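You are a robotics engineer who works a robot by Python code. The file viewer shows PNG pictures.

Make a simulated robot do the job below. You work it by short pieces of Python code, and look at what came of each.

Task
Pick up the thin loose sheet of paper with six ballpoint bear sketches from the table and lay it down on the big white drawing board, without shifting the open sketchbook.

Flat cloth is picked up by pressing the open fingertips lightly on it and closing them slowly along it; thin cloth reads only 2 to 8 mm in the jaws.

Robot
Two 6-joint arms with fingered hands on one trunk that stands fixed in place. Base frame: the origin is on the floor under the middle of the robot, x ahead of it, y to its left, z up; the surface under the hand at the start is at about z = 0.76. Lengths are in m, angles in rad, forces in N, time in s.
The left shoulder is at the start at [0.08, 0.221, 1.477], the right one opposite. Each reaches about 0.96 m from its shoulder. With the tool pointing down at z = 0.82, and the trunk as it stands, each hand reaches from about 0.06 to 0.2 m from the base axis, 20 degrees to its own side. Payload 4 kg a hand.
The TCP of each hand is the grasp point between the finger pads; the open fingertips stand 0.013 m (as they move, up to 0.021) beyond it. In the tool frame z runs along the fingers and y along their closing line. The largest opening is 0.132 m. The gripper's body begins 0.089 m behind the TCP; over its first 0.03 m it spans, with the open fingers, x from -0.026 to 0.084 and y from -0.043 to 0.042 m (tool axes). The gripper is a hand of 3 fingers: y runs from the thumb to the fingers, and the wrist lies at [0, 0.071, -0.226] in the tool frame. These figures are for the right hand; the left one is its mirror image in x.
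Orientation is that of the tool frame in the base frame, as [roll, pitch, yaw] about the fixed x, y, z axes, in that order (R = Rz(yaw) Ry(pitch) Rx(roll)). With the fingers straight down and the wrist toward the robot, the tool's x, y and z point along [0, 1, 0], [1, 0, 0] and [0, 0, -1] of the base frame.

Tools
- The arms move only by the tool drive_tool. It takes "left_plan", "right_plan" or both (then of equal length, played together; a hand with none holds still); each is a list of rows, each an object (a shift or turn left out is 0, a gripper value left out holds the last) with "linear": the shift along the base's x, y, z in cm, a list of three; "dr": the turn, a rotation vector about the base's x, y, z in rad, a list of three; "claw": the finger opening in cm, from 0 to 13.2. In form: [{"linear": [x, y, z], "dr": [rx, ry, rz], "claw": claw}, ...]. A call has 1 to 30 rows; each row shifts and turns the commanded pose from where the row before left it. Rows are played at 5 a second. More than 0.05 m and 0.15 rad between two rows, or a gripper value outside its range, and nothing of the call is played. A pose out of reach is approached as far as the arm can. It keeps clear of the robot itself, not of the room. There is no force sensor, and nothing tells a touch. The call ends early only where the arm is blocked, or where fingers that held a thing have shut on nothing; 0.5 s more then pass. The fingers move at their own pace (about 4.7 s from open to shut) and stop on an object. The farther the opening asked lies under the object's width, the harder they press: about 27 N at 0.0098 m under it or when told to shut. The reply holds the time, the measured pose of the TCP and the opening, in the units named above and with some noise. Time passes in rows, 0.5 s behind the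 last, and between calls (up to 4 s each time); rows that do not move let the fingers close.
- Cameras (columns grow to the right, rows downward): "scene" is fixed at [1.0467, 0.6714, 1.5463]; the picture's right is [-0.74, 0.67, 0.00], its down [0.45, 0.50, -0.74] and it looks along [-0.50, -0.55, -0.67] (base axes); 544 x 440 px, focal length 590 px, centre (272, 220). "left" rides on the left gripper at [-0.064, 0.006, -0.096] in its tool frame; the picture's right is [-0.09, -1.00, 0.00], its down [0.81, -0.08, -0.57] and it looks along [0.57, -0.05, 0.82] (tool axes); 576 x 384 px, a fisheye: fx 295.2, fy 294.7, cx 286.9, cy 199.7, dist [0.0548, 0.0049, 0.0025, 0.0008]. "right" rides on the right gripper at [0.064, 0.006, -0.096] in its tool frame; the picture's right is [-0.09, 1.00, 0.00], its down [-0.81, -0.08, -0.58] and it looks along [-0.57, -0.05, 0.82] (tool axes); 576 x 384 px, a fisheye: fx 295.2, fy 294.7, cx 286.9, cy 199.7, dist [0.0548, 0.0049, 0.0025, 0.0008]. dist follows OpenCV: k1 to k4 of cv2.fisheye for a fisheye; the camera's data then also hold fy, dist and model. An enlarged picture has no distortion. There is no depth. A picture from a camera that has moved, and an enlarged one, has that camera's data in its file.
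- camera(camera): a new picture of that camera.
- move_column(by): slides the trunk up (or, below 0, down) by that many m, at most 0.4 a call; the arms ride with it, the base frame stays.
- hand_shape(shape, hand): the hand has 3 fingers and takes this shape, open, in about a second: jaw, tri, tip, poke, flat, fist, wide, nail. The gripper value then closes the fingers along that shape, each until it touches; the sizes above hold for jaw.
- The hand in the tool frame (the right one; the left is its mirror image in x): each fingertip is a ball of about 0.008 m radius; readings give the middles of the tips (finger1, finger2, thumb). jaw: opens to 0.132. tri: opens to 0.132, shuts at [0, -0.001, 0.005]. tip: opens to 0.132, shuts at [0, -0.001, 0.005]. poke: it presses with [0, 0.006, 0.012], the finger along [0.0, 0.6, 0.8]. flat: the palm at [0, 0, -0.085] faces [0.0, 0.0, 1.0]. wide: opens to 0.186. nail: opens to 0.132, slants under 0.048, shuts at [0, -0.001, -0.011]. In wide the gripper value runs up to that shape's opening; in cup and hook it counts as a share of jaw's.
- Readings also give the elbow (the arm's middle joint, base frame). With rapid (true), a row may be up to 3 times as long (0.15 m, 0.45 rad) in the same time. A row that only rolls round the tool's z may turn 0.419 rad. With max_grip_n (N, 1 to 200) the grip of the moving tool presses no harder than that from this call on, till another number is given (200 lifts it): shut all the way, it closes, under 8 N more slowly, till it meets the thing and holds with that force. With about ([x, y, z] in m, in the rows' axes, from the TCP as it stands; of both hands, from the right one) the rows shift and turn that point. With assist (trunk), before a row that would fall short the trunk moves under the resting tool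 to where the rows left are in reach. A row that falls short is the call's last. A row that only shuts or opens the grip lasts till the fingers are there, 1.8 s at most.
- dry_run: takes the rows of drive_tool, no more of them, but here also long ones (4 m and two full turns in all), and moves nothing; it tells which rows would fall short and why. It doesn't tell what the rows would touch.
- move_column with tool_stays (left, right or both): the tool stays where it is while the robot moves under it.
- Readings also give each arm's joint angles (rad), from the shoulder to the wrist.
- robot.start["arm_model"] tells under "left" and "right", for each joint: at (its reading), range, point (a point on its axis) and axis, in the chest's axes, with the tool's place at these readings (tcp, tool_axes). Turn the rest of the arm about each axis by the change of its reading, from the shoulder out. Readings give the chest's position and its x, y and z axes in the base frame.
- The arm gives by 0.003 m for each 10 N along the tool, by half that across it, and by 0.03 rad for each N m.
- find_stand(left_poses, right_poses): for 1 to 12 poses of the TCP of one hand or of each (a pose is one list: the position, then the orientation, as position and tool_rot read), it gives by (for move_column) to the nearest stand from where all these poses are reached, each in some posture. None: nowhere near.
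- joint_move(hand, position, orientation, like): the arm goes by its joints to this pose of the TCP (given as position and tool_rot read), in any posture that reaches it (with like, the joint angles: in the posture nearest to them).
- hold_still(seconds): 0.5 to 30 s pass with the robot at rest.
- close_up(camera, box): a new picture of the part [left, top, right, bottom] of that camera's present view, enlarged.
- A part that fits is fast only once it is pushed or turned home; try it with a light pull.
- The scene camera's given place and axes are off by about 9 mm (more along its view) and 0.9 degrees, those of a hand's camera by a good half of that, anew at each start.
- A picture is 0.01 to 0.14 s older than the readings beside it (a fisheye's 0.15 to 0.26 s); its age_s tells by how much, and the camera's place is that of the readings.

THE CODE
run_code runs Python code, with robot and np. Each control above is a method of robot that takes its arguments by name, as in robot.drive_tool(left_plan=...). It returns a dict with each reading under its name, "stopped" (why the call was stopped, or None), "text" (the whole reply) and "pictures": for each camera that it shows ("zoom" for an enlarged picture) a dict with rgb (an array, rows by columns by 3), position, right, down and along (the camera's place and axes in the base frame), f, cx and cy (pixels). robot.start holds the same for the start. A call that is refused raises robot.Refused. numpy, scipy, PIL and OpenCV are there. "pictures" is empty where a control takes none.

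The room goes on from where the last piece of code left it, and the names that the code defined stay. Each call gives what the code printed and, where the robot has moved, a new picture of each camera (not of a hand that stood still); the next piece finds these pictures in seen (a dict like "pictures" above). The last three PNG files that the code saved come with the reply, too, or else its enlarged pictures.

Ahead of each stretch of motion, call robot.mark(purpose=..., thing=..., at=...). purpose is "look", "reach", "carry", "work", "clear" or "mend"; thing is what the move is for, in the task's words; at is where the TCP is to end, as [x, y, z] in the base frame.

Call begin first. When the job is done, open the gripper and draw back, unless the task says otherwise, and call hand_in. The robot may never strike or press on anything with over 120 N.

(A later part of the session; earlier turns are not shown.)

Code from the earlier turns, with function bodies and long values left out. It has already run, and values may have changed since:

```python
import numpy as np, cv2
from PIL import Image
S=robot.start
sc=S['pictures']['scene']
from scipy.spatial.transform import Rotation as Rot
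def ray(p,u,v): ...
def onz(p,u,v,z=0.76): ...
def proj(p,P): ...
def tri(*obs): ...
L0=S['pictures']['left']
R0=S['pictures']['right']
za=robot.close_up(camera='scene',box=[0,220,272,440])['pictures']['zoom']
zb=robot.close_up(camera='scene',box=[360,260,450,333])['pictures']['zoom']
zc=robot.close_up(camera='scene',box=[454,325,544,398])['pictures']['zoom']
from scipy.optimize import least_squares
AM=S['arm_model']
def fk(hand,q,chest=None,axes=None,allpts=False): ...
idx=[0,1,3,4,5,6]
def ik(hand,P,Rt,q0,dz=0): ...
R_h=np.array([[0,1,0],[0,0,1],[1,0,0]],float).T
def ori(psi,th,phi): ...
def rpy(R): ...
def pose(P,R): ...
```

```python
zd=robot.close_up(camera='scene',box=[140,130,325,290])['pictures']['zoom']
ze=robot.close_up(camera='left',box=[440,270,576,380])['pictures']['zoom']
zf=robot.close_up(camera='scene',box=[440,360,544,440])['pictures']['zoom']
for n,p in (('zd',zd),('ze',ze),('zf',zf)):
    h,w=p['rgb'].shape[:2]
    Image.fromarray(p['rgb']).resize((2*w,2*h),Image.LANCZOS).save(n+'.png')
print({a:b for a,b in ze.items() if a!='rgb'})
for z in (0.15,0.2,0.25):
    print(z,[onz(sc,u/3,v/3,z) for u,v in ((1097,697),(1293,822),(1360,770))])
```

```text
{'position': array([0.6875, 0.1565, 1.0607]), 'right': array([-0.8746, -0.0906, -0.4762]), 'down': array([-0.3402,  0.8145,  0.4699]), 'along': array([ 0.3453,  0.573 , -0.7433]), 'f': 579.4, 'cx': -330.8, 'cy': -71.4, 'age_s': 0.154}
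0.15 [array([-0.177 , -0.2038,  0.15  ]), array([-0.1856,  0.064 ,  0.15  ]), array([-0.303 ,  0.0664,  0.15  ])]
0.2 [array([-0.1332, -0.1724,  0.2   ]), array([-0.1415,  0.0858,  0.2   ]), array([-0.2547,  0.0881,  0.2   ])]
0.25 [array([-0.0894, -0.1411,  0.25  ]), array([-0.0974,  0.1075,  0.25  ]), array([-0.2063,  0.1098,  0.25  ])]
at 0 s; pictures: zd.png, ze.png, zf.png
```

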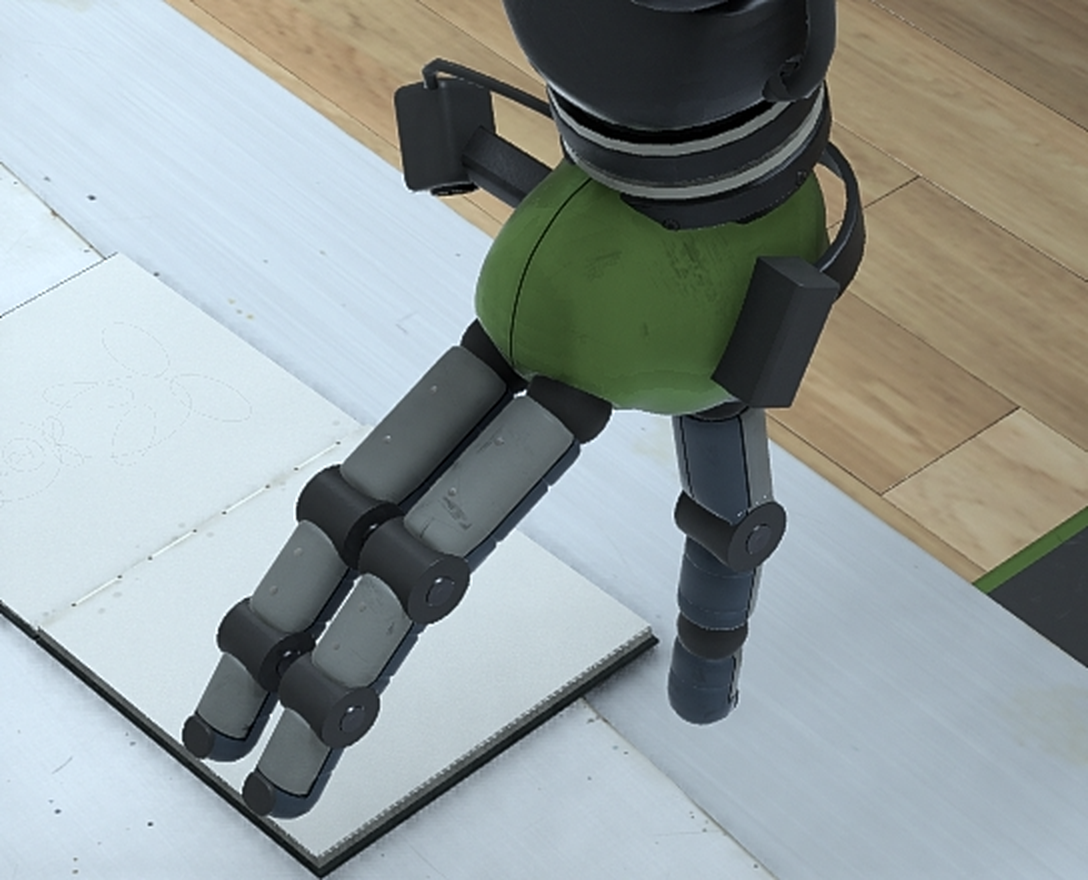

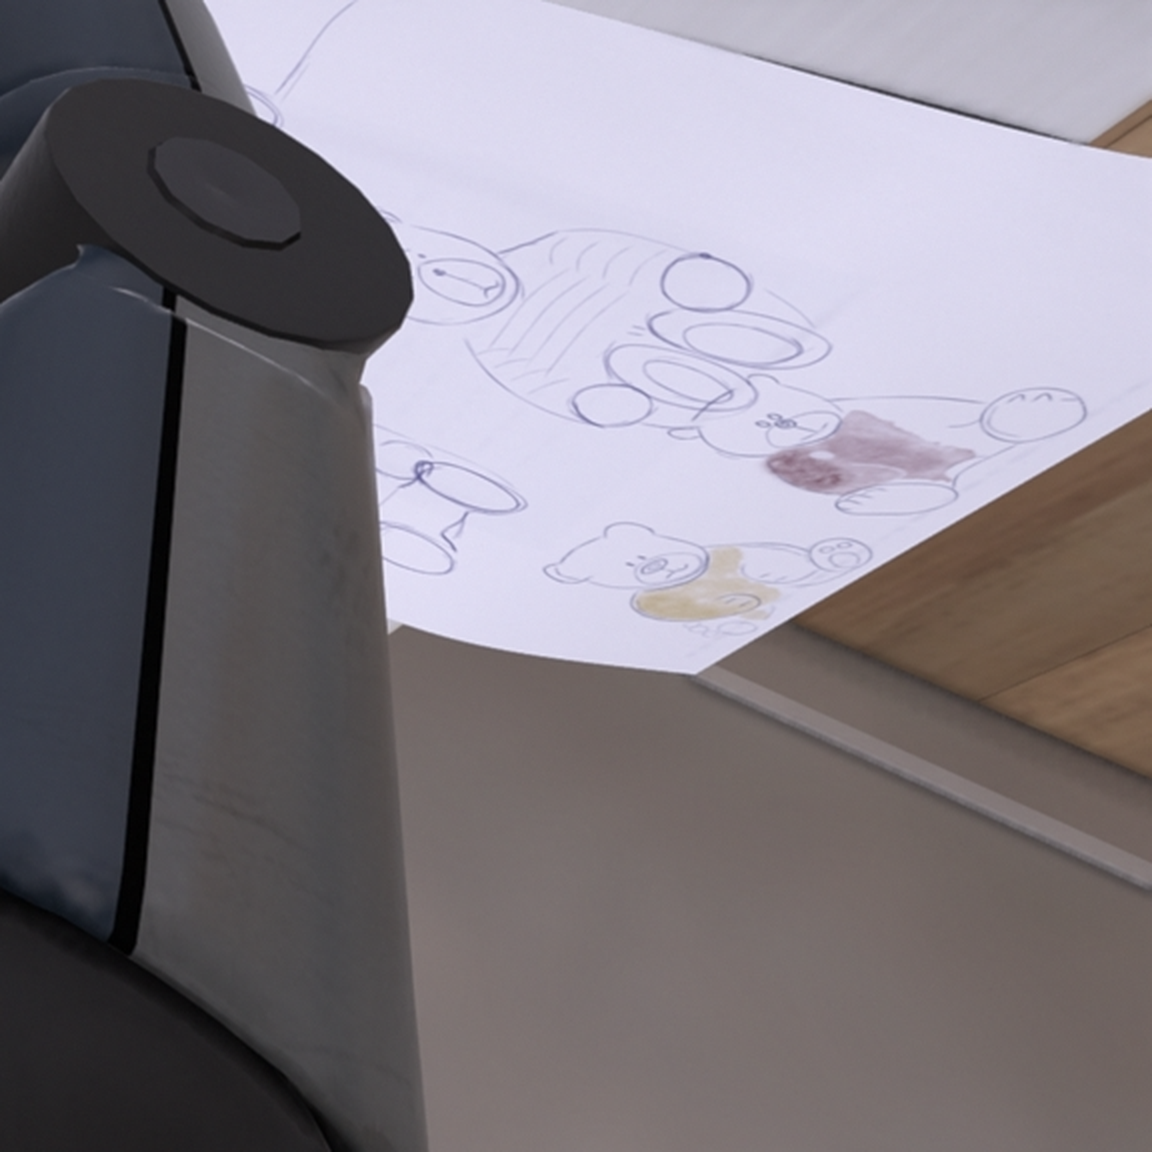

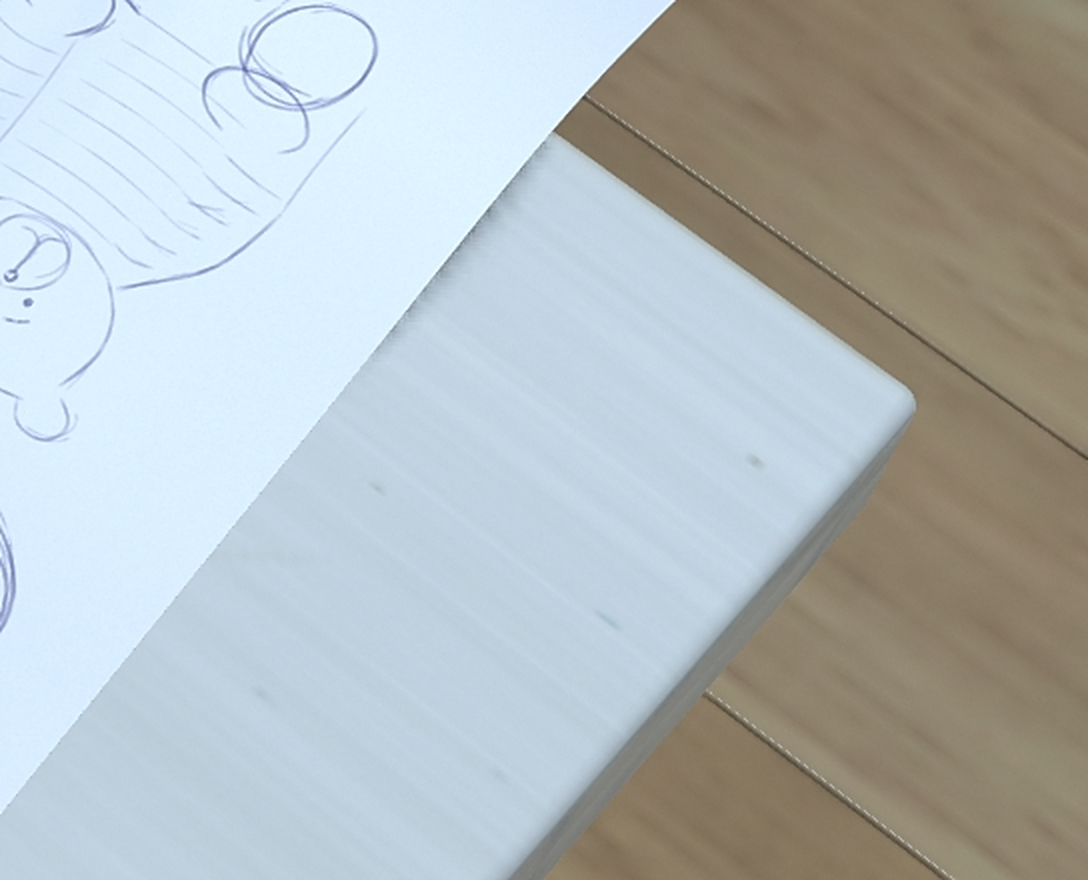

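```python
from scipy.spatial.transform import Slerp
from scipy.interpolate import PchipInterpolator, CubicSpline
def Rof(r,hand): return Rot.from_euler('xyz',r[hand+'_tool_rot']).as_matrix()
def rows_from(Ps,Rs,claws=None):
    out=[]
    for i in range(1,len(Ps)):
        d={'linear':[float(v) for v in (np.array(Ps[i])-Ps[i-1])*100],'dr':[float(v) for v in Rot.from_matrix(Rs[i]@Rs[i-1].T).as_rotvec()]}
        if claws is not None and claws[i] is not None: d['claw']=float(claws[i])
        out.append(d)
    return out
for th in (10,15,20,25):
  for dz in (0,-0.05):
    q=[0.7,-0.3,0,1.1,0,-0.4,0];print(th,dz)
    for P in ([0.345,0.375,0.765],[0.413,0.403,0.756],[0.413,0.403,0.768]):
        q,e=ik('left',np.array(P),ori(3.5,th,20),q,dz);print('  ',P,np.round(q,2),round(e,4),fk('left',q,np.array(S['chest position'])+[0,0,dz],allpts=True)[2][3])
print(tri((zc,687/2,298/2),(ze,696/2,674/2)))
print(tri((zb,979/2,708/2),(ze,823/2,455/2)))
print(tri((zb,481/2,674/2),(ze,705/2,257/2)))
print(tri((zc,205/2,168/2),(ze,654/2,569/2)))
print(tri((zb,305/2,366/2),(ze,1088/2,145/2)), onz(ze,1150/2,97/2))
```

```text
10 0
   [0.345, 0.375, 0.765] [ 0.73 -0.46  0.    1.31  0.82 -0.22 -1.09] 0.0 [-0.0199  0.1321  1.1256]
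   [0.413, 0.403, 0.756] [ 0.58 -0.29  0.    1.18  0.38 -0.19 -0.54] 0.0 [0.0203 0.1815 1.108 ]
   [0.413, 0.403, 0.768] [ 0.58 -0.32  0.    1.25  0.31 -0.23 -0.48] 0.0 [0.0122 0.1761 1.11  ]
10 -0.05
   [0.345, 0.375, 0.765] [ 0.73 -0.56  0.    1.55  0.51 -0.34 -0.77] 0.0 [-0.045   0.1098  1.0903]
   [0.413, 0.403, 0.756] [ 0.58 -0.39  0.    1.44  0.21 -0.34 -0.37] 0.0 [-0.0096  0.1618  1.0667]
   [0.413, 0.403, 0.768] [ 0.58 -0.41  0.    1.49  0.19 -0.38 -0.35] 0.0 [-0.0155  0.1579  1.0689]
15 0
   [0.345, 0.375, 0.765] [ 0.67 -0.48  0.    1.39  0.3  -0.3  -0.56] 0.0 [-0.03    0.1341  1.1282]
   [0.413, 0.403, 0.756] [ 0.55 -0.31  0.    1.26  0.06 -0.32 -0.24] 0.0 [0.0141 0.18   1.1092]
   [0.413, 0.403, 0.768] [ 0.55 -0.33  0.    1.32  0.06 -0.36 -0.23] 0.0 [0.0067 0.1754 1.1111]
15 -0.05
   [0.345, 0.375, 0.765] [ 0.67 -0.57  0.    1.62  0.21 -0.43 -0.46] 0.0 [-0.0541  0.1151  1.0921]
   [0.413, 0.403, 0.756] [ 0.55 -0.4   0.    1.5   0.04 -0.47 -0.22] 0.0 [-0.0133  0.1631  1.0675]
   [0.413, 0.403, 0.768] [ 0.55 -0.41  0.    1.55  0.04 -0.51 -0.21] 0.0 [-0.0186  0.1597  1.0694]
20 0
   [0.345, 0.375, 0.765] [ 0.61 -0.49  0.    1.46  0.04 -0.41 -0.28] 0.0 [-0.0377  0.1384  1.1296]
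   [0.413, 0.403, 0.756] [ 0.53 -0.32  0.    1.32 -0.07 -0.45 -0.11] 0.0 [0.0105 0.1805 1.1098]
   [0.413, 0.403, 0.768] [ 0.53 -0.34  0.    1.38 -0.06 -0.49 -0.12] 0.0 [0.0038 0.1766 1.1116]
20 -0.05
   [0.345, 0.375, 0.765] [ 0.61 -0.57  0.    1.68  0.03 -0.55 -0.27] 0.0 [-0.0607  0.1223  1.0926]
   [0.413, 0.403, 0.756] [ 0.53 -0.4   0.    1.55 -0.05 -0.6  -0.13] 0.0 [-0.0146  0.1659  1.0674]
   [0.413, 0.403, 0.768] [ 0.53 -0.41  0.    1.6  -0.05 -0.64 -0.14] 0.0 [-0.0195  0.1631  1.0691]
25 0
   [0.345, 0.375, 0.765] [ 0.56 -0.49  0.    1.51 -0.09 -0.54 -0.14] 0.0 [-0.0425  0.1443  1.13  ]
   [0.413, 0.403, 0.756] [ 0.5  -0.32  0.    1.38 -0.14 -0.59 -0.05] 0.0 [0.0097 0.1827 1.1097]
   [0.413, 0.403, 0.768] [ 0.5  -0.33  0.    1.43 -0.13 -0.63 -0.06] 0.0 [0.0034 0.1793 1.1113]
25 -0.05
   [0.345, 0.375, 0.765] [ 0.56 -0.57  0.    1.72 -0.08 -0.68 -0.16] 0.0 [-0.0644  0.1306  1.0918]
   [0.413, 0.403, 0.756] [ 0.5  -0.39  0.    1.6  -0.11 -0.74 -0.08] 0.0 [-0.0135  0.1701  1.0665]
   [0.413, 0.403, 0.768] [ 0.5  -0.4   0.    1.64 -0.11 -0.77 -0.09] 0.0 [-0.018   0.1677  1.068 ]
(array([0.3738, 0.509 , 0.734 ]), [np.float64(0.002975619522781423), np.float64(0.0029756195227814254)])
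(array([0.4209, 0.4004, 0.7533]), [np.float64(0.0027079429500003215), np.float64(0.0027079429500003046)])
(array([0.4738, 0.3532, 0.7615]), [np.float64(0.0027364574225421765), np.float64(0.0027364574225420945)])
(array([0.4194, 0.4577, 0.7534]), [np.float64(0.0027843654193320014), np.float64(0.0027843654193321554)])
(array([0.4472, 0.3   , 0.7599]), [np.float64(0.0027148031316671603), np.float64(0.0027148031316670896)]) [0.4513 0.2862 0.76  ]
at 0 s; pictures: none, as the robot has not moved
```

```python
def bez(C,t):
    C=[np.array(c,float) for c in C]
    while len(C)>1: C=[(1-t)*a+t*b for a,b in zip(C[:-1],C[1:])]
    return C[0]
def ease(t): return 0.5-0.5*np.cos(np.pi*t)
def bezpath(C,n,es=ease):
    ts=np.linspace(0,1,400);P=np.array([bez(C,t) for t in ts]);s=np.r_[0,np.cumsum(np.linalg.norm(np.diff(P,axis=0),axis=1))];s/=s[-1]
    u=es(np.linspace(0,1,n+1));return [bez(C,t) for t in np.interp(u,s,ts)],u
def slerp(R0,R1,u): return list(Slerp([0,1],Rot.from_matrix([R0,R1]))(np.clip(u,0,1)).as_matrix())
P0=np.array(S['left_position']);Rg=ori(3.5,16,20)
Ppre=np.array([0.350,0.378,0.757])
Ps,u=bezpath([P0,[0.50,0.31,0.96],[0.335,0.375,0.93],Ppre],22)
Rs=slerp(Rof(S,'left'),Rg,u/0.95)
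cl=[13.2+(8.0-13.2)*min(1,i/14) for i in range(23)]
q=S['left_joint angles']
for P,R,c in zip(Ps,Rs,cl):
    q,e=ik('left',P,R,q);print(P,np.round(q,2),round(e,4),'thumb',P+R@[0,-c/200-0.009,0.005])
rowsA=rows_from(Ps,Rs,cl)
print(robot.dry_run(left_plan=rowsA)['text'])
```

```text
[0.7286 0.2204 0.9736] [-0.    0.65  0.    1.03  0.   -1.89 -0.  ] 0.0 thumb [0.6652 0.2205 0.9332]
[0.7261 0.2214 0.9735] [ 0.    0.64  0.    1.05 -0.   -1.89 -0.  ] 0.0 thumb [0.6645 0.2214 0.9337]
[0.7187 0.2243 0.973 ] [ 0.    0.61  0.    1.11 -0.   -1.9   0.  ] 0.0 thumb [0.6593 0.2241 0.9334]
[0.7066 0.229  0.9722] [ 0.01  0.55  0.    1.2  -0.01 -1.91  0.  ] 0.0 thumb [0.6495 0.2286 0.9324]
[0.69   0.2355 0.9711] [ 0.02  0.48  0.    1.31 -0.02 -1.92  0.01] 0.0 thumb [0.6356 0.2348 0.9306]
[0.6692 0.2437 0.9695] [ 0.03  0.4   0.    1.43 -0.03 -1.92  0.01] 0.0 thumb [0.6178 0.2427 0.9282]
[0.6447 0.2533 0.9674] [ 0.04  0.3   0.    1.55 -0.04 -1.91  0.01] 0.0 thumb [0.5966 0.252  0.9251]
[0.617  0.2642 0.9645] [ 0.05  0.2   0.    1.67 -0.05 -1.88  0.01] 0.0 thumb [0.5724 0.2626 0.9212]
[0.5867 0.2762 0.9607] [ 0.08  0.09  0.    1.78 -0.07 -1.83  0.02] 0.0 thumb [0.5457 0.2744 0.9164]
[0.5545 0.2889 0.9556] [ 0.1  -0.03  0.    1.88 -0.08 -1.76  0.01] 0.0 thumb [0.5174 0.2871 0.9104]
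[0.5212 0.3021 0.9489] [ 0.14 -0.15  0.    1.97 -0.09 -1.66  0.01] 0.0 thumb [0.4879 0.3004 0.903 ]
[0.4876 0.3156 0.9399] [ 0.18 -0.27  0.    2.02 -0.09 -1.54  0.  ] 0.0 thumb [0.4583 0.3139 0.8936]
[0.4549 0.3289 0.9281] [ 0.24 -0.38  0.    2.05 -0.09 -1.39 -0.02] 0.0 thumb [0.4293 0.3275 0.8817]
[0.4243 0.3415 0.9128] [ 0.31 -0.47  0.    2.04 -0.08 -1.22 -0.05] 0.0 thumb [0.4024 0.3404 0.8666]
[0.3975 0.3528 0.8934] [ 0.4  -0.54  0.    1.99 -0.06 -1.04 -0.11] 0.0 thumb [0.3791 0.3521 0.8477]
[0.3763 0.3621 0.8703] [ 0.49 -0.58  0.    1.91 -0.02 -0.87 -0.19] 0.0 thumb [0.3602 0.3619 0.8237]
[0.3618 0.369  0.8451] [ 0.57 -0.58  0.    1.8   0.03 -0.71 -0.27] 0.0 thumb [0.348  0.3691 0.7978]
[0.3537 0.3734 0.8204] [ 0.62 -0.57  0.    1.69  0.09 -0.57 -0.34] 0.0 thumb [0.3418 0.3739 0.7726]
[0.35   0.3759 0.7984] [ 0.64 -0.54  0.    1.57  0.15 -0.45 -0.4 ] 0.0 thumb [0.3398 0.3768 0.7503]
[0.3491 0.3772 0.7806] [ 0.65 -0.5   0.    1.48  0.19 -0.36 -0.44] 0.0 thumb [0.34   0.3783 0.7322]
[0.3493 0.3777 0.7676] [ 0.65 -0.48  0.    1.41  0.22 -0.33 -0.47] 0.0 thumb [0.3402 0.3789 0.7192]
[0.3498 0.3779 0.7597] [ 0.65 -0.46  0.    1.37  0.23 -0.31 -0.48] 0.0 thumb [0.3407 0.3791 0.7113]
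[0.35  0.378 0.757] [ 0.65 -0.46  0.    1.36  0.23 -0.3  -0.48] 0.0 thumb [0.3409 0.3792 0.7086]
left hand would fall short: row 13, 14, 15, 16, 17, 18, 19 (row 13: the arm would meet the robot's body; short by 0.02 m and 0.035 rad; the last pose is in reach with the trunk moved by 0.05 m; with assist the robot looks for a place from which the rows are in reach)
left fingertips at the last pose, as now bent (base frame): [[0.378, 0.371, 0.827], [0.368, 0.393, 0.829], [0.331, 0.379, 0.685]]
at 0 s; pictures: scene
```

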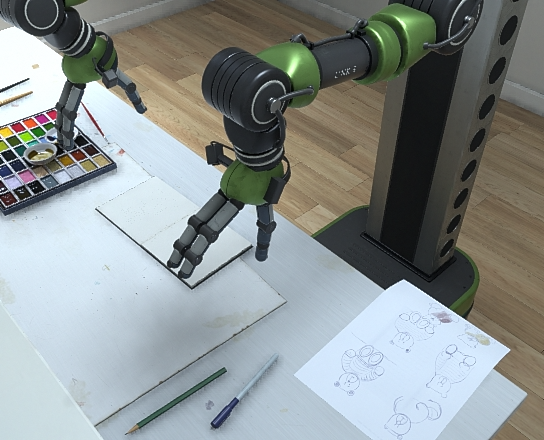

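```python
def planA(C,Rg,n=22,uf=0.95,show=True):
    Ps,u=bezpath(C,n)
    Rs=slerp(Rof(S,'left'),Rg,u/uf)
    cl=[13.2+(7.5-13.2)*min(1,i/13) for i in range(n+1)]
    q=S['left_joint angles']
    for P,R,c in zip(Ps,Rs,cl):
        q,e=ik('left',P,R,q)
        if show: print(P,np.round(q,2),'thumb',P+R@[0,-c/200-0.009,0.005],'elb',fk('left',q,allpts=True)[2][3])
    return Ps,Rs,rows_from(Ps,Rs,cl)
Ppre=np.array([0.365,0.386,0.757])
PsA,RsA,rowsA=planA([P0,[0.56,0.32,0.90],[0.37,0.40,0.90],[0.36,0.395,0.84],Ppre],Rg,uf=0.85)
print(robot.dry_run(left_plan=rowsA)['text'])
```

```text
[0.7286 0.2204 0.9736] [-0.    0.65  0.    1.03  0.   -1.89 -0.  ] thumb [0.6652 0.2205 0.9332] elb [0.3382 0.2208 1.2033]
[0.7265 0.2216 0.9727] [ 0.    0.64  0.    1.05 -0.   -1.89 -0.  ] thumb [0.6653 0.2216 0.9331] elb [0.3351 0.2211 1.2004]
[0.7204 0.2252 0.9701] [ 0.01  0.61  0.    1.1  -0.   -1.89  0.  ] thumb [0.6616 0.225  0.9307] elb [0.3258 0.222  1.1922]
[0.7103 0.2311 0.9659] [ 0.01  0.56  0.    1.17 -0.01 -1.88  0.  ] thumb [0.6542 0.2306 0.9264] elb [0.3107 0.2235 1.1799]
[0.6962 0.2391 0.9605] [ 0.02  0.49  0.    1.26 -0.02 -1.87  0.01] thumb [0.6433 0.2384 0.9204] elb [0.2901 0.2252 1.165 ]
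[0.6784 0.2491 0.9541] [ 0.03  0.41  0.    1.36 -0.03 -1.85  0.01] thumb [0.6289 0.248  0.9131] elb [0.2642 0.227  1.1492]
[0.6572 0.2607 0.9469] [ 0.05  0.32  0.    1.46 -0.04 -1.82  0.01] thumb [0.6114 0.2593 0.9051] elb [0.2336 0.2284 1.1338]
[0.6329 0.2736 0.9394] [ 0.07  0.22  0.    1.56 -0.06 -1.77  0.02] thumb [0.5911 0.272  0.8966] elb [0.1988 0.229  1.1204]
[0.6061 0.2876 0.9316] [ 0.09  0.12  0.    1.66 -0.07 -1.7   0.02] thumb [0.5683 0.2859 0.888 ] elb [0.1607 0.2283 1.1099]
[0.5771 0.3022 0.9237] [ 0.12  0.01  0.    1.74 -0.08 -1.61  0.02] thumb [0.5436 0.3005 0.8794] elb [0.1203 0.2258 1.1033]
[0.5467 0.3171 0.9155] [ 0.16 -0.1   0.    1.81 -0.09 -1.51  0.02] thumb [0.5175 0.3155 0.8709] elb [0.0794 0.2207 1.1011]
[0.5155 0.3319 0.907 ] [ 0.2  -0.21  0.    1.86 -0.1  -1.38  0.01] thumb [0.4906 0.3306 0.8624] elb [0.0401 0.2126 1.1033]
[0.4843 0.3462 0.8979] [ 0.26 -0.31  0.    1.88 -0.1  -1.23 -0.  ] thumb [0.4634 0.3453 0.8536] elb [0.0048 0.2009 1.1092]
[0.4538 0.3596 0.8875] [ 0.33 -0.4   0.    1.88 -0.09 -1.08 -0.03] thumb [0.4369 0.3591 0.8439] elb [-0.0236  0.1855  1.1174]
[0.4252 0.3715 0.8751] [ 0.41 -0.46  0.    1.86 -0.07 -0.91 -0.08] thumb [0.411  0.3714 0.8305] elb [-0.0428  0.1674  1.1258]
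[0.4    0.3811 0.8594] [ 0.5  -0.51  0.    1.8  -0.02 -0.75 -0.16] thumb [0.3883 0.3816 0.8142] elb [-0.0512  0.1491  1.1321]
[0.3806 0.3875 0.8397] [ 0.58 -0.53  0.    1.71  0.05 -0.59 -0.26] thumb [0.3712 0.3885 0.7939] elb [-0.0495  0.1357  1.1345]
[0.3694 0.3899 0.8173] [ 0.63 -0.51  0.    1.61  0.12 -0.49 -0.36] thumb [0.361  0.3911 0.7713] elb [-0.0416  0.1315  1.1327]
[0.3651 0.3895 0.7964] [ 0.65 -0.49  0.    1.53  0.16 -0.43 -0.41] thumb [0.3568 0.3907 0.7505] elb [-0.0333  0.1346  1.1291]
[0.3643 0.3883 0.7794] [ 0.65 -0.46  0.    1.45  0.18 -0.38 -0.42] thumb [0.3559 0.3895 0.7334] elb [-0.0263  0.1405  1.1255]
[0.3645 0.3871 0.767 ] [ 0.64 -0.44  0.    1.39  0.18 -0.34 -0.42] thumb [0.3561 0.3883 0.7211] elb [-0.0208  0.146   1.1227]
[0.3649 0.3863 0.7595] [ 0.63 -0.43  0.    1.36  0.18 -0.32 -0.42] thumb [0.3565 0.3875 0.7135] elb [-0.0172  0.1497  1.1209]
[0.365 0.386 0.757] [ 0.63 -0.42  0.    1.34  0.18 -0.31 -0.42] thumb [0.3566 0.3872 0.711 ] elb [-0.0159  0.1509  1.1203]
left hand would fall short: row 13, 14, 15, 16, 17, 18 (row 13: the arm would meet the robot's body; short by 0.006 m and 0.017 rad; the last pose is in reach with the trunk moved by 0.05 m; with assist the robot looks for a place from which the rows are in reach)
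left fingertips at the last pose, as now bent (base frame): [[0.392, 0.379, 0.827], [0.383, 0.401, 0.829], [0.346, 0.387, 0.685]]
at 0 s; pictures: scene
```

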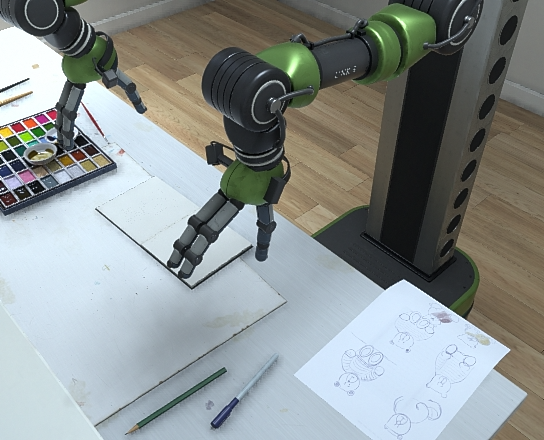

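```python
for T in ([0.45,0.37,0.81],[0.40,0.39,0.795],[0.368,0.39,0.77],[0.358,0.39,0.74],[0.36,0.39,0.712]):
    print(T)
    for th in (16,25,35,45,55):
        R=ori(3.5,th,20);P=np.array(T)-R@[0,-0.0465,0.005]
        q,e=ik('left',P,R,[0.5,-0.4,0,1.6,0,-0.8,0]);print('   ',th,P,np.round(q,2),round(e,4),fk('left',q,allpts=True)[2][3])
```

```text
[0.45, 0.37, 0.81]
    16 [0.4584 0.3688 0.856 ] [ 0.29 -0.39  0.    1.67 -0.22 -0.69  0.2 ] 0.0 [-0.0241  0.1896  1.1171]
    25 [0.4655 0.3692 0.8541] [ 0.26 -0.35  0.    1.72 -0.23 -0.94  0.18] 0.0 [-0.0083  0.1971  1.1124]
    35 [0.4729 0.3697 0.8508] [ 0.24 -0.27  0.    1.73 -0.24 -1.19  0.14] 0.0 [0.0185 0.206  1.1065]
    45 [0.4796 0.3701 0.8462] [ 0.21 -0.18  0.    1.69 -0.26 -1.43  0.11] 0.0 [0.0528 0.2149 1.1021]
    55 [0.4854 0.3705 0.8405] [ 0.2  -0.07  0.    1.61 -0.28 -1.62  0.08] 0.0 [0.0921 0.2232 1.1013]
[0.4, 0.39, 0.795]
    16 [0.4084 0.3888 0.841 ] [ 0.49 -0.47  0.    1.67 -0.04 -0.59 -0.09] 0.0 [-0.0399  0.1567  1.1265]
    25 [0.4155 0.3892 0.8391] [ 0.43 -0.43  0.    1.73 -0.15 -0.83 -0.01] 0.0 [-0.0319  0.1697  1.1218]
    35 [0.4229 0.3897 0.8358] [ 0.37 -0.37  0.    1.76 -0.21 -1.1   0.02] 0.0 [-0.0123  0.1848  1.1144]
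    45 [0.4296 0.3901 0.8312] [ 0.33 -0.28  0.    1.74 -0.25 -1.34  0.01] 0.0 [0.0167 0.1994 1.1071]
    55 [0.4354 0.3905 0.8255] [ 0.29 -0.18  0.    1.68 -0.28 -1.55 -0.  ] 0.0 [0.0524 0.2125 1.1022]
[0.368, 0.39, 0.77]
    16 [0.3764 0.3888 0.816 ] [ 0.6  -0.5   0.    1.6   0.08 -0.49 -0.29] 0.0 [-0.0409  0.1385  1.1307]
    25 [0.3835 0.3892 0.8141] [ 0.51 -0.47  0.    1.67 -0.11 -0.73 -0.1 ] 0.0 [-0.0401  0.1538  1.1272]
    35 [0.3909 0.3897 0.8108] [ 0.43 -0.42  0.    1.71 -0.2  -0.99 -0.02] 0.0 [-0.027   0.1718  1.12  ]
    45 [0.3976 0.3901 0.8062] [ 0.37 -0.34  0.    1.71 -0.25 -1.24 -0.01] 0.0 [-0.0028  0.1887  1.1117]
    55 [0.4034 0.3905 0.8005] [ 0.32 -0.24  0.    1.66 -0.29 -1.46 -0.01] 0.0 [0.0297 0.2039 1.1049]
[0.358, 0.39, 0.74]
    16 [0.3664 0.3888 0.786 ] [ 0.64 -0.47  0.    1.48  0.16 -0.4  -0.4 ] 0.0 [-0.0289  0.1397  1.1265]
    25 [0.3735 0.3892 0.7841] [ 0.54 -0.45  0.    1.56 -0.1  -0.63 -0.13] 0.0 [-0.0318  0.1539  1.1244]
    35 [0.3809 0.3897 0.7808] [ 0.45 -0.41  0.    1.61 -0.2  -0.9  -0.03] 0.0 [-0.0221  0.1713  1.1187]
    45 [0.3876 0.3901 0.7762] [ 0.39 -0.33  0.    1.61 -0.26 -1.15  0.  ] 0.0 [-0.0007  0.1881  1.1113]
    55 [0.3934 0.3905 0.7705] [ 0.34 -0.24  0.    1.57 -0.29 -1.37  0.  ] 0.0 [0.0301 0.2034 1.1048]
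[0.36, 0.39, 0.712]
    16 [0.3684 0.3888 0.758 ] [ 0.63 -0.41  0.    1.34  0.18 -0.32 -0.42] 0.0 [-0.0137  0.1523  1.1195]
    25 [0.3755 0.3892 0.7561] [ 0.53 -0.41  0.    1.44 -0.11 -0.56 -0.1 ] 0.0 [-0.0174  0.1634  1.1185]
    35 [0.3829 0.3897 0.7528] [ 0.45 -0.37  0.    1.49 -0.22 -0.82 -0.  ] 0.0 [-0.0086  0.1783  1.1142]
    45 [0.3896 0.3901 0.7482] [ 0.38 -0.3   0.    1.49 -0.27 -1.07  0.03] 0.0 [0.012  0.1935 1.1083]
    55 [0.3954 0.3905 0.7425] [ 0.33 -0.21  0.    1.45 -0.3  -1.29  0.03] 0.0 [0.0423 0.2078 1.1032]
at 0 s; pictures: none, as the robot has not moved
```

```python
n=24
cl=[13.2+(7.5-13.2)*min(1,i/14) for i in range(n+1)]
toff=lambda c: np.array([0,-c/200-0.009,0.005])
T0=P0+Rof(S,'left')@toff(13.2)
Ts,u=bezpath([T0,[0.50,0.33,0.87],[0.355,0.395,0.84],[0.350,0.395,0.79],[0.358,0.395,0.712]],n)
thf=PchipInterpolator([0,0.5,0.78,0.88,1],[61.3,50,44,36,22])
RsA=[ori(3.5*min(1,x/0.8),float(thf(x)),20*min(1,x/0.8)) for x in u];RsA[0]=Rof(S,'left')
PsA=[T-R@toff(c) for T,R,c in zip(Ts,RsA,cl)]
q=S['left_joint angles']
for P,R,T in zip(PsA,RsA,Ts):
    q,e=ik('left',P,R,q);print(P,np.round(q,2),round(e,4),'thumb',T,'elb',fk('left',q,allpts=True)[2][3])
rowsA=rows_from(PsA,RsA,cl)
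print(max(np.linalg.norm(r['linear']) for r in rowsA),max(np.linalg.norm(r['dr']) for r in rowsA))
print(robot.dry_run(left_plan=rowsA)['text'])
```

```text
[0.7286 0.2204 0.9736] [-0.    0.65  0.    1.03  0.   -1.89 -0.  ] 0.0 thumb [0.6652 0.2205 0.9332] elb [0.3382 0.2208 1.2033]
[0.7252 0.2215 0.9722] [ 0.    0.64  0.    1.05 -0.   -1.89  0.  ] 0.0 thumb [0.6636 0.2215 0.9326] elb [0.3343 0.2209 1.1997]
[0.7185 0.2246 0.9697] [ 0.    0.61  0.    1.09 -0.01 -1.9   0.  ] 0.0 thumb [0.659  0.2246 0.9309] elb [0.3266 0.2217 1.1928]
[0.7088 0.2297 0.9663] [ 0.01  0.57  0.    1.15 -0.01 -1.9   0.  ] 0.0 thumb [0.6513 0.2296 0.928 ] elb [0.315  0.2228 1.1832]
[0.6959 0.2366 0.962 ] [ 0.02  0.52  0.    1.22 -0.03 -1.91 -0.  ] 0.0 thumb [0.6407 0.2365 0.924 ] elb [0.2999 0.2243 1.1718]
[0.6802 0.2452 0.9569] [ 0.03  0.46  0.    1.3  -0.04 -1.91 -0.  ] 0.0 thumb [0.6273 0.245  0.9192] elb [0.2815 0.2259 1.1594]
[0.6619 0.2553 0.951 ] [ 0.04  0.4   0.    1.38 -0.06 -1.91 -0.  ] 0.0 thumb [0.6113 0.255  0.9134] elb [0.2599 0.2275 1.1468]
[0.641  0.2666 0.9444] [ 0.05  0.33  0.    1.46 -0.07 -1.9  -0.01] 0.0 thumb [0.5929 0.2663 0.907 ] elb [0.2356 0.2288 1.1347]
[0.6181 0.279  0.9371] [ 0.07  0.25  0.    1.54 -0.09 -1.89 -0.01] 0.0 thumb [0.5725 0.2786 0.8998] elb [0.2089 0.2297 1.1239]
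[0.5934 0.292  0.9293] [ 0.09  0.17  0.    1.62 -0.11 -1.86 -0.01] 0.0 thumb [0.5503 0.2917 0.8921] elb [0.1801 0.2297 1.1147]
[0.5674 0.3055 0.9208] [ 0.11  0.09  0.    1.69 -0.13 -1.82 -0.01] 0.0 thumb [0.5268 0.3052 0.8839] elb [0.15   0.2287 1.1077]
[0.5405 0.3192 0.9117] [ 0.14  0.    0.    1.75 -0.15 -1.77 -0.01] 0.0 thumb [0.5024 0.3189 0.875 ] elb [0.1193 0.2263 1.1032]
[0.5132 0.3327 0.9018] [ 0.17 -0.08  0.    1.8  -0.17 -1.71 -0.02] 0.0 thumb [0.4776 0.3324 0.8655] elb [0.0888 0.2223 1.1012]
[0.4862 0.3458 0.8908] [ 0.21 -0.15  0.    1.84 -0.19 -1.64 -0.02] 0.0 thumb [0.4528 0.3456 0.8552] elb [0.0606 0.2168 1.1016]
[0.46   0.3582 0.8786] [ 0.24 -0.22  0.    1.85 -0.2  -1.57 -0.02] 0.0 thumb [0.4288 0.3581 0.8438] elb [0.0357 0.2098 1.1039]
[0.4369 0.3696 0.8662] [ 0.28 -0.28  0.    1.86 -0.22 -1.49 -0.02] 0.0 thumb [0.4064 0.3694 0.8308] elb [0.0151 0.2019 1.1072]
[0.4161 0.3793 0.8518] [ 0.32 -0.33  0.    1.84 -0.23 -1.39 -0.02] 0.0 thumb [0.3865 0.3792 0.8156] elb [-0.0021  0.1933  1.1112]
[0.3991 0.3868 0.8352] [ 0.36 -0.38  0.    1.81 -0.23 -1.27 -0.01] 0.0 thumb [0.3709 0.3868 0.7979] elb [-0.0156  0.1844  1.1153]
[0.3865 0.3914 0.8176] [ 0.43 -0.41  0.    1.76 -0.21 -1.1  -0.04] 0.0 thumb [0.3612 0.3916 0.7783] elb [-0.0257  0.1728  1.1195]
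[0.3794 0.3935 0.8002] [ 0.48 -0.43  0.    1.68 -0.18 -0.93 -0.07] 0.0 thumb [0.357  0.3939 0.7592] elb [-0.0286  0.1647  1.1215]
[0.3756 0.3942 0.785 ] [ 0.52 -0.43  0.    1.6  -0.15 -0.78 -0.1 ] 0.0 thumb [0.3561 0.3947 0.7426] elb [-0.0271  0.1599  1.1219]
[0.3735 0.3943 0.7729] [ 0.55 -0.43  0.    1.53 -0.11 -0.65 -0.14] 0.0 thumb [0.3565 0.395  0.7294] elb [-0.0234  0.1574  1.1212]
[0.3722 0.3942 0.7641] [ 0.58 -0.42  0.    1.46 -0.07 -0.56 -0.18] 0.0 thumb [0.3573 0.395  0.7198] elb [-0.0191  0.1564  1.1201]
[0.3714 0.3941 0.7587] [ 0.59 -0.41  0.    1.42 -0.03 -0.49 -0.22] 0.0 thumb [0.3578 0.395  0.7139] elb [-0.0157  0.1563  1.1193]
[0.3711 0.3941 0.7569] [ 0.6  -0.41  0.    1.41 -0.01 -0.47 -0.23] 0.0 thumb [0.358 0.395 0.712] elb [-0.0145  0.1564  1.1189]
3.204705254575377 0.0728134484493529
left hand would fall short: row 18, 19, 20, 21, 22, 23 (row 18: the arm would meet the robot's body; short by 0.012 m and 0.035 rad; the last pose is in reach with the trunk moved by 0.05 m; with assist the robot looks for a place from which the rows are in reach)
left fingertips at the last pose, as now bent (base frame): [[0.406, 0.387, 0.823], [0.397, 0.409, 0.826], [0.345, 0.394, 0.687]]
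at 0 s; pictures: scene
```

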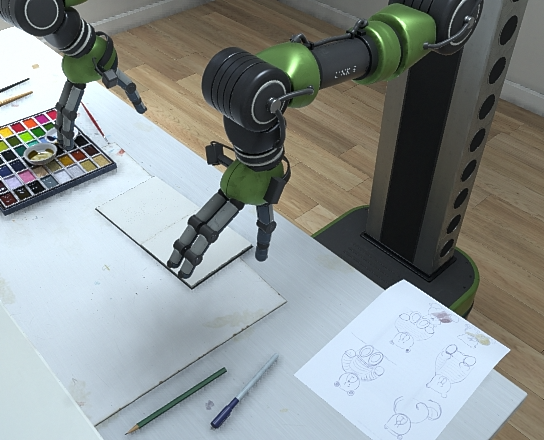

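```python
n=22
cl=[13.2+(7.5-13.2)*min(1,i/14) for i in range(n+1)]
Ts,u=bezpath([T0,[0.50,0.33,0.87],[0.357,0.395,0.84],[0.352,0.398,0.79],[0.360,0.398,0.715]],n)
thf=PchipInterpolator([0,0.5,0.78,0.88,1],[61.3,54,49,45,37])
RsA=[ori(3.5*min(1,x/0.8),float(thf(x)),20*min(1,x/0.8)) for x in u];RsA[0]=Rof(S,'left')
PsA=[T-R@toff(c) for T,R,c in zip(Ts,RsA,cl)]
rowsA=rows_from(PsA,RsA,cl)
uu=ease(np.linspace(0,1,8))
PsB=[PsA[-1]+(np.array([0.412,0.403,0.762])-PsA[-1])*x for x in uu];RsB=slerp(RsA[-1],ori(3.5,14,20),uu)
q=S['left_joint angles']
for P,R in zip(PsA[10:]+PsB,RsA[10:]+RsB):
    q,e=ik('left',P,R,q);print(P,np.round(q,2),round(e,4),'thumb',P+R@toff(7.5),'elb',fk('left',q,allpts=True)[2][3])
print(robot.dry_run(left_plan=rowsA+rows_from(PsB,RsB))['text'])
```

```text
[0.5481 0.3178 0.9114] [ 0.13  0.06  0.    1.7  -0.16 -1.84 -0.02] 0.0 thumb [0.5128 0.3176 0.8808] elb [0.1407 0.2288 1.1061]
[0.519  0.3327 0.9008] [ 0.16 -0.02  0.    1.76 -0.18 -1.79 -0.02] 0.0 thumb [0.4842 0.3324 0.8695] elb [0.1095 0.2256 1.1023]
[0.4901 0.3471 0.8891] [ 0.2  -0.1   0.    1.8  -0.2  -1.73 -0.03] 0.0 thumb [0.4559 0.3469 0.8572] elb [0.0797 0.2208 1.1011]
[0.4622 0.3607 0.876 ] [ 0.24 -0.18  0.    1.82 -0.22 -1.65 -0.03] 0.0 thumb [0.4285 0.3605 0.8435] elb [0.0525 0.2142 1.1022]
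[0.4362 0.3731 0.8611] [ 0.28 -0.24  0.    1.83 -0.24 -1.57 -0.03] 0.0 thumb [0.4032 0.3728 0.8279] elb [0.029  0.2063 1.1049]
[0.4152 0.3835 0.8449] [ 0.32 -0.29  0.    1.81 -0.25 -1.47 -0.02] 0.0 thumb [0.383  0.3833 0.811 ] elb [0.0115 0.1984 1.1081]
[0.3994 0.3912 0.8261] [ 0.36 -0.33  0.    1.77 -0.25 -1.36 -0.02] 0.0 thumb [0.3683 0.391  0.7912] elb [-0.0002  0.1906  1.111 ]
[0.3902 0.3955 0.8063] [ 0.4  -0.35  0.    1.72 -0.25 -1.23 -0.04] 0.0 thumb [0.3605 0.3954 0.7701] elb [-0.0056  0.1844  1.1128]
[0.3863 0.3972 0.7883] [ 0.43 -0.36  0.    1.65 -0.24 -1.12 -0.04] 0.0 thumb [0.3582 0.3972 0.751 ] elb [-0.0067  0.1813  1.1134]
[0.3849 0.3977 0.7739] [ 0.45 -0.36  0.    1.59 -0.23 -1.02 -0.04] 0.0 thumb [0.3583 0.3978 0.7355] elb [-0.0058  0.1798  1.1133]
[0.3845 0.3978 0.7634] [ 0.46 -0.35  0.    1.54 -0.22 -0.95 -0.04] 0.0 thumb [0.3591 0.398  0.7242] elb [-0.0044  0.1792  1.1131]
[0.3843 0.3978 0.7571] [ 0.47 -0.35  0.    1.51 -0.22 -0.9  -0.03] 0.0 thumb [0.3598 0.398  0.7173] elb [-0.0031  0.1791  1.1128]
[0.3843 0.3978 0.755 ] [ 0.47 -0.35  0.    1.5  -0.22 -0.88 -0.03] 0.0 thumb [0.36  0.398 0.715] elb [-0.0026  0.179   1.1127]
[0.3843 0.3978 0.755 ] [ 0.47 -0.35  0.    1.5  -0.22 -0.88 -0.03] 0.0 thumb [0.36  0.398 0.715] elb [-0.0026  0.179   1.1127]
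[0.3857 0.398  0.7553] [ 0.47 -0.35  0.    1.49 -0.21 -0.85 -0.04] 0.0 thumb [0.3622 0.3983 0.7149] elb [-0.0029  0.1783  1.1128]
[0.3895 0.3988 0.7563] [ 0.49 -0.35  0.    1.47 -0.19 -0.78 -0.05] 0.0 thumb [0.3683 0.3992 0.7146] elb [-0.0033  0.1766  1.1131]
[0.3951 0.3998 0.7577] [ 0.51 -0.35  0.    1.44 -0.15 -0.66 -0.07] 0.0 thumb [0.3773 0.4004 0.7145] elb [-0.0024  0.1749  1.1131]
[0.4012 0.401  0.7593] [ 0.53 -0.35  0.    1.39 -0.09 -0.53 -0.11] 0.0 thumb [0.3874 0.4018 0.7146] elb [0.0006 0.1742 1.1126]
[0.4068 0.402  0.7607] [ 0.55 -0.34  0.    1.33 -0.02 -0.42 -0.17] 0.0 thumb [0.3965 0.4031 0.7151] elb [0.005  0.175  1.1115]
[0.4106 0.4027 0.7617] [ 0.56 -0.33  0.    1.29  0.07 -0.34 -0.24] 0.0 thumb [0.4029 0.404  0.7155] elb [0.0091 0.1764 1.1105]
[0.412 0.403 0.762] [ 0.56 -0.32  0.    1.28  0.1  -0.31 -0.28] 0.0 thumb [0.4052 0.4043 0.7157] elb [0.0108 0.1771 1.1101]
every row is in reach
left fingertips at the last pose, as now bent (base frame): [[0.437, 0.396, 0.833], [0.428, 0.418, 0.835], [0.396, 0.404, 0.689]]
at 0 s; pictures: scene
```

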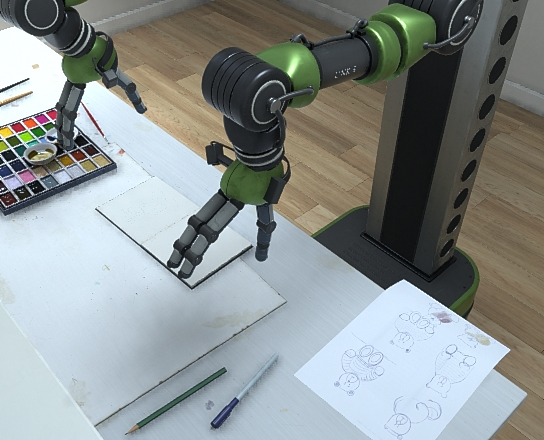

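```python
robot.mark(purpose='reach',thing='thin loose sheet of paper with six bear sketches',at=[0.412,0.403,0.762])
r=robot.drive_tool(left_plan=rowsA)
print(r['text'])
Pc,Rc=PsA[-1].copy(),RsA[-1].copy()
print(Pc,rpy(Rc))
def save(p,n,k=2):
    h,w=p['rgb'].shape[:2];Image.fromarray(p['rgb']).resize((k*w,k*h),Image.LANCZOS).save(n+'.png')
L1=robot.camera(camera='left')['pictures']['left'];save(L1,'l1',3)
s1=robot.close_up(camera='scene',box=[370,220,544,380])['pictures']['zoom'];save(s1,'s1')
```

```text
time_s: 5.7
left_position: [0.3825, 0.3961, 0.7551]
left_tool_rot: [2.19, -0.209, 1.915]
left_finger_gap: 0.0756
left_shape: jaw
left_fingertips: [[-0.0126, 0.0457, 0.0042], [0.0118, 0.0455, 0.0049], [0.0002, -0.0468, 0.0038]]
left_joint angles: [0.469, -0.361, 0.0, 1.518, -0.218, -0.887, -0.037]
left_elbow: [-0.0072, 0.1751, 1.1131]
right_position: [0.6753, -0.171, 0.9736]
right_tool_rot: [-3.14, 0.0, 1.571]
right_finger_gap: 0.1316
right_shape: jaw
right_fingertips: [[0.012, 0.0741, 0.0057], [-0.0119, 0.0741, 0.0054], [0.0009, -0.0751, 0.0045]]
right_joint angles: [-0.075, 1.065, 0.0, 0.232, 0.052, -1.995, 0.079]
right_elbow: [0.4256, -0.1948, 1.3304]
left joints allow a turn about the tool's z of: [2.618, -3.142]
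trunk travel left (down, up): [-0.73, 0.11]
chest position: [0.0037, 0.0008, 1.4768]
chest axes: [[1.0, 0.0, -0.0024], [0.0, 1.0, -0.0002], [0.0024, 0.0002, 1.0]]
[0.3843 0.3978 0.755 ] [ 2.1869 -0.2073  1.9148]
at 6 s; pictures: scene, left, l1.png, s1.png
```

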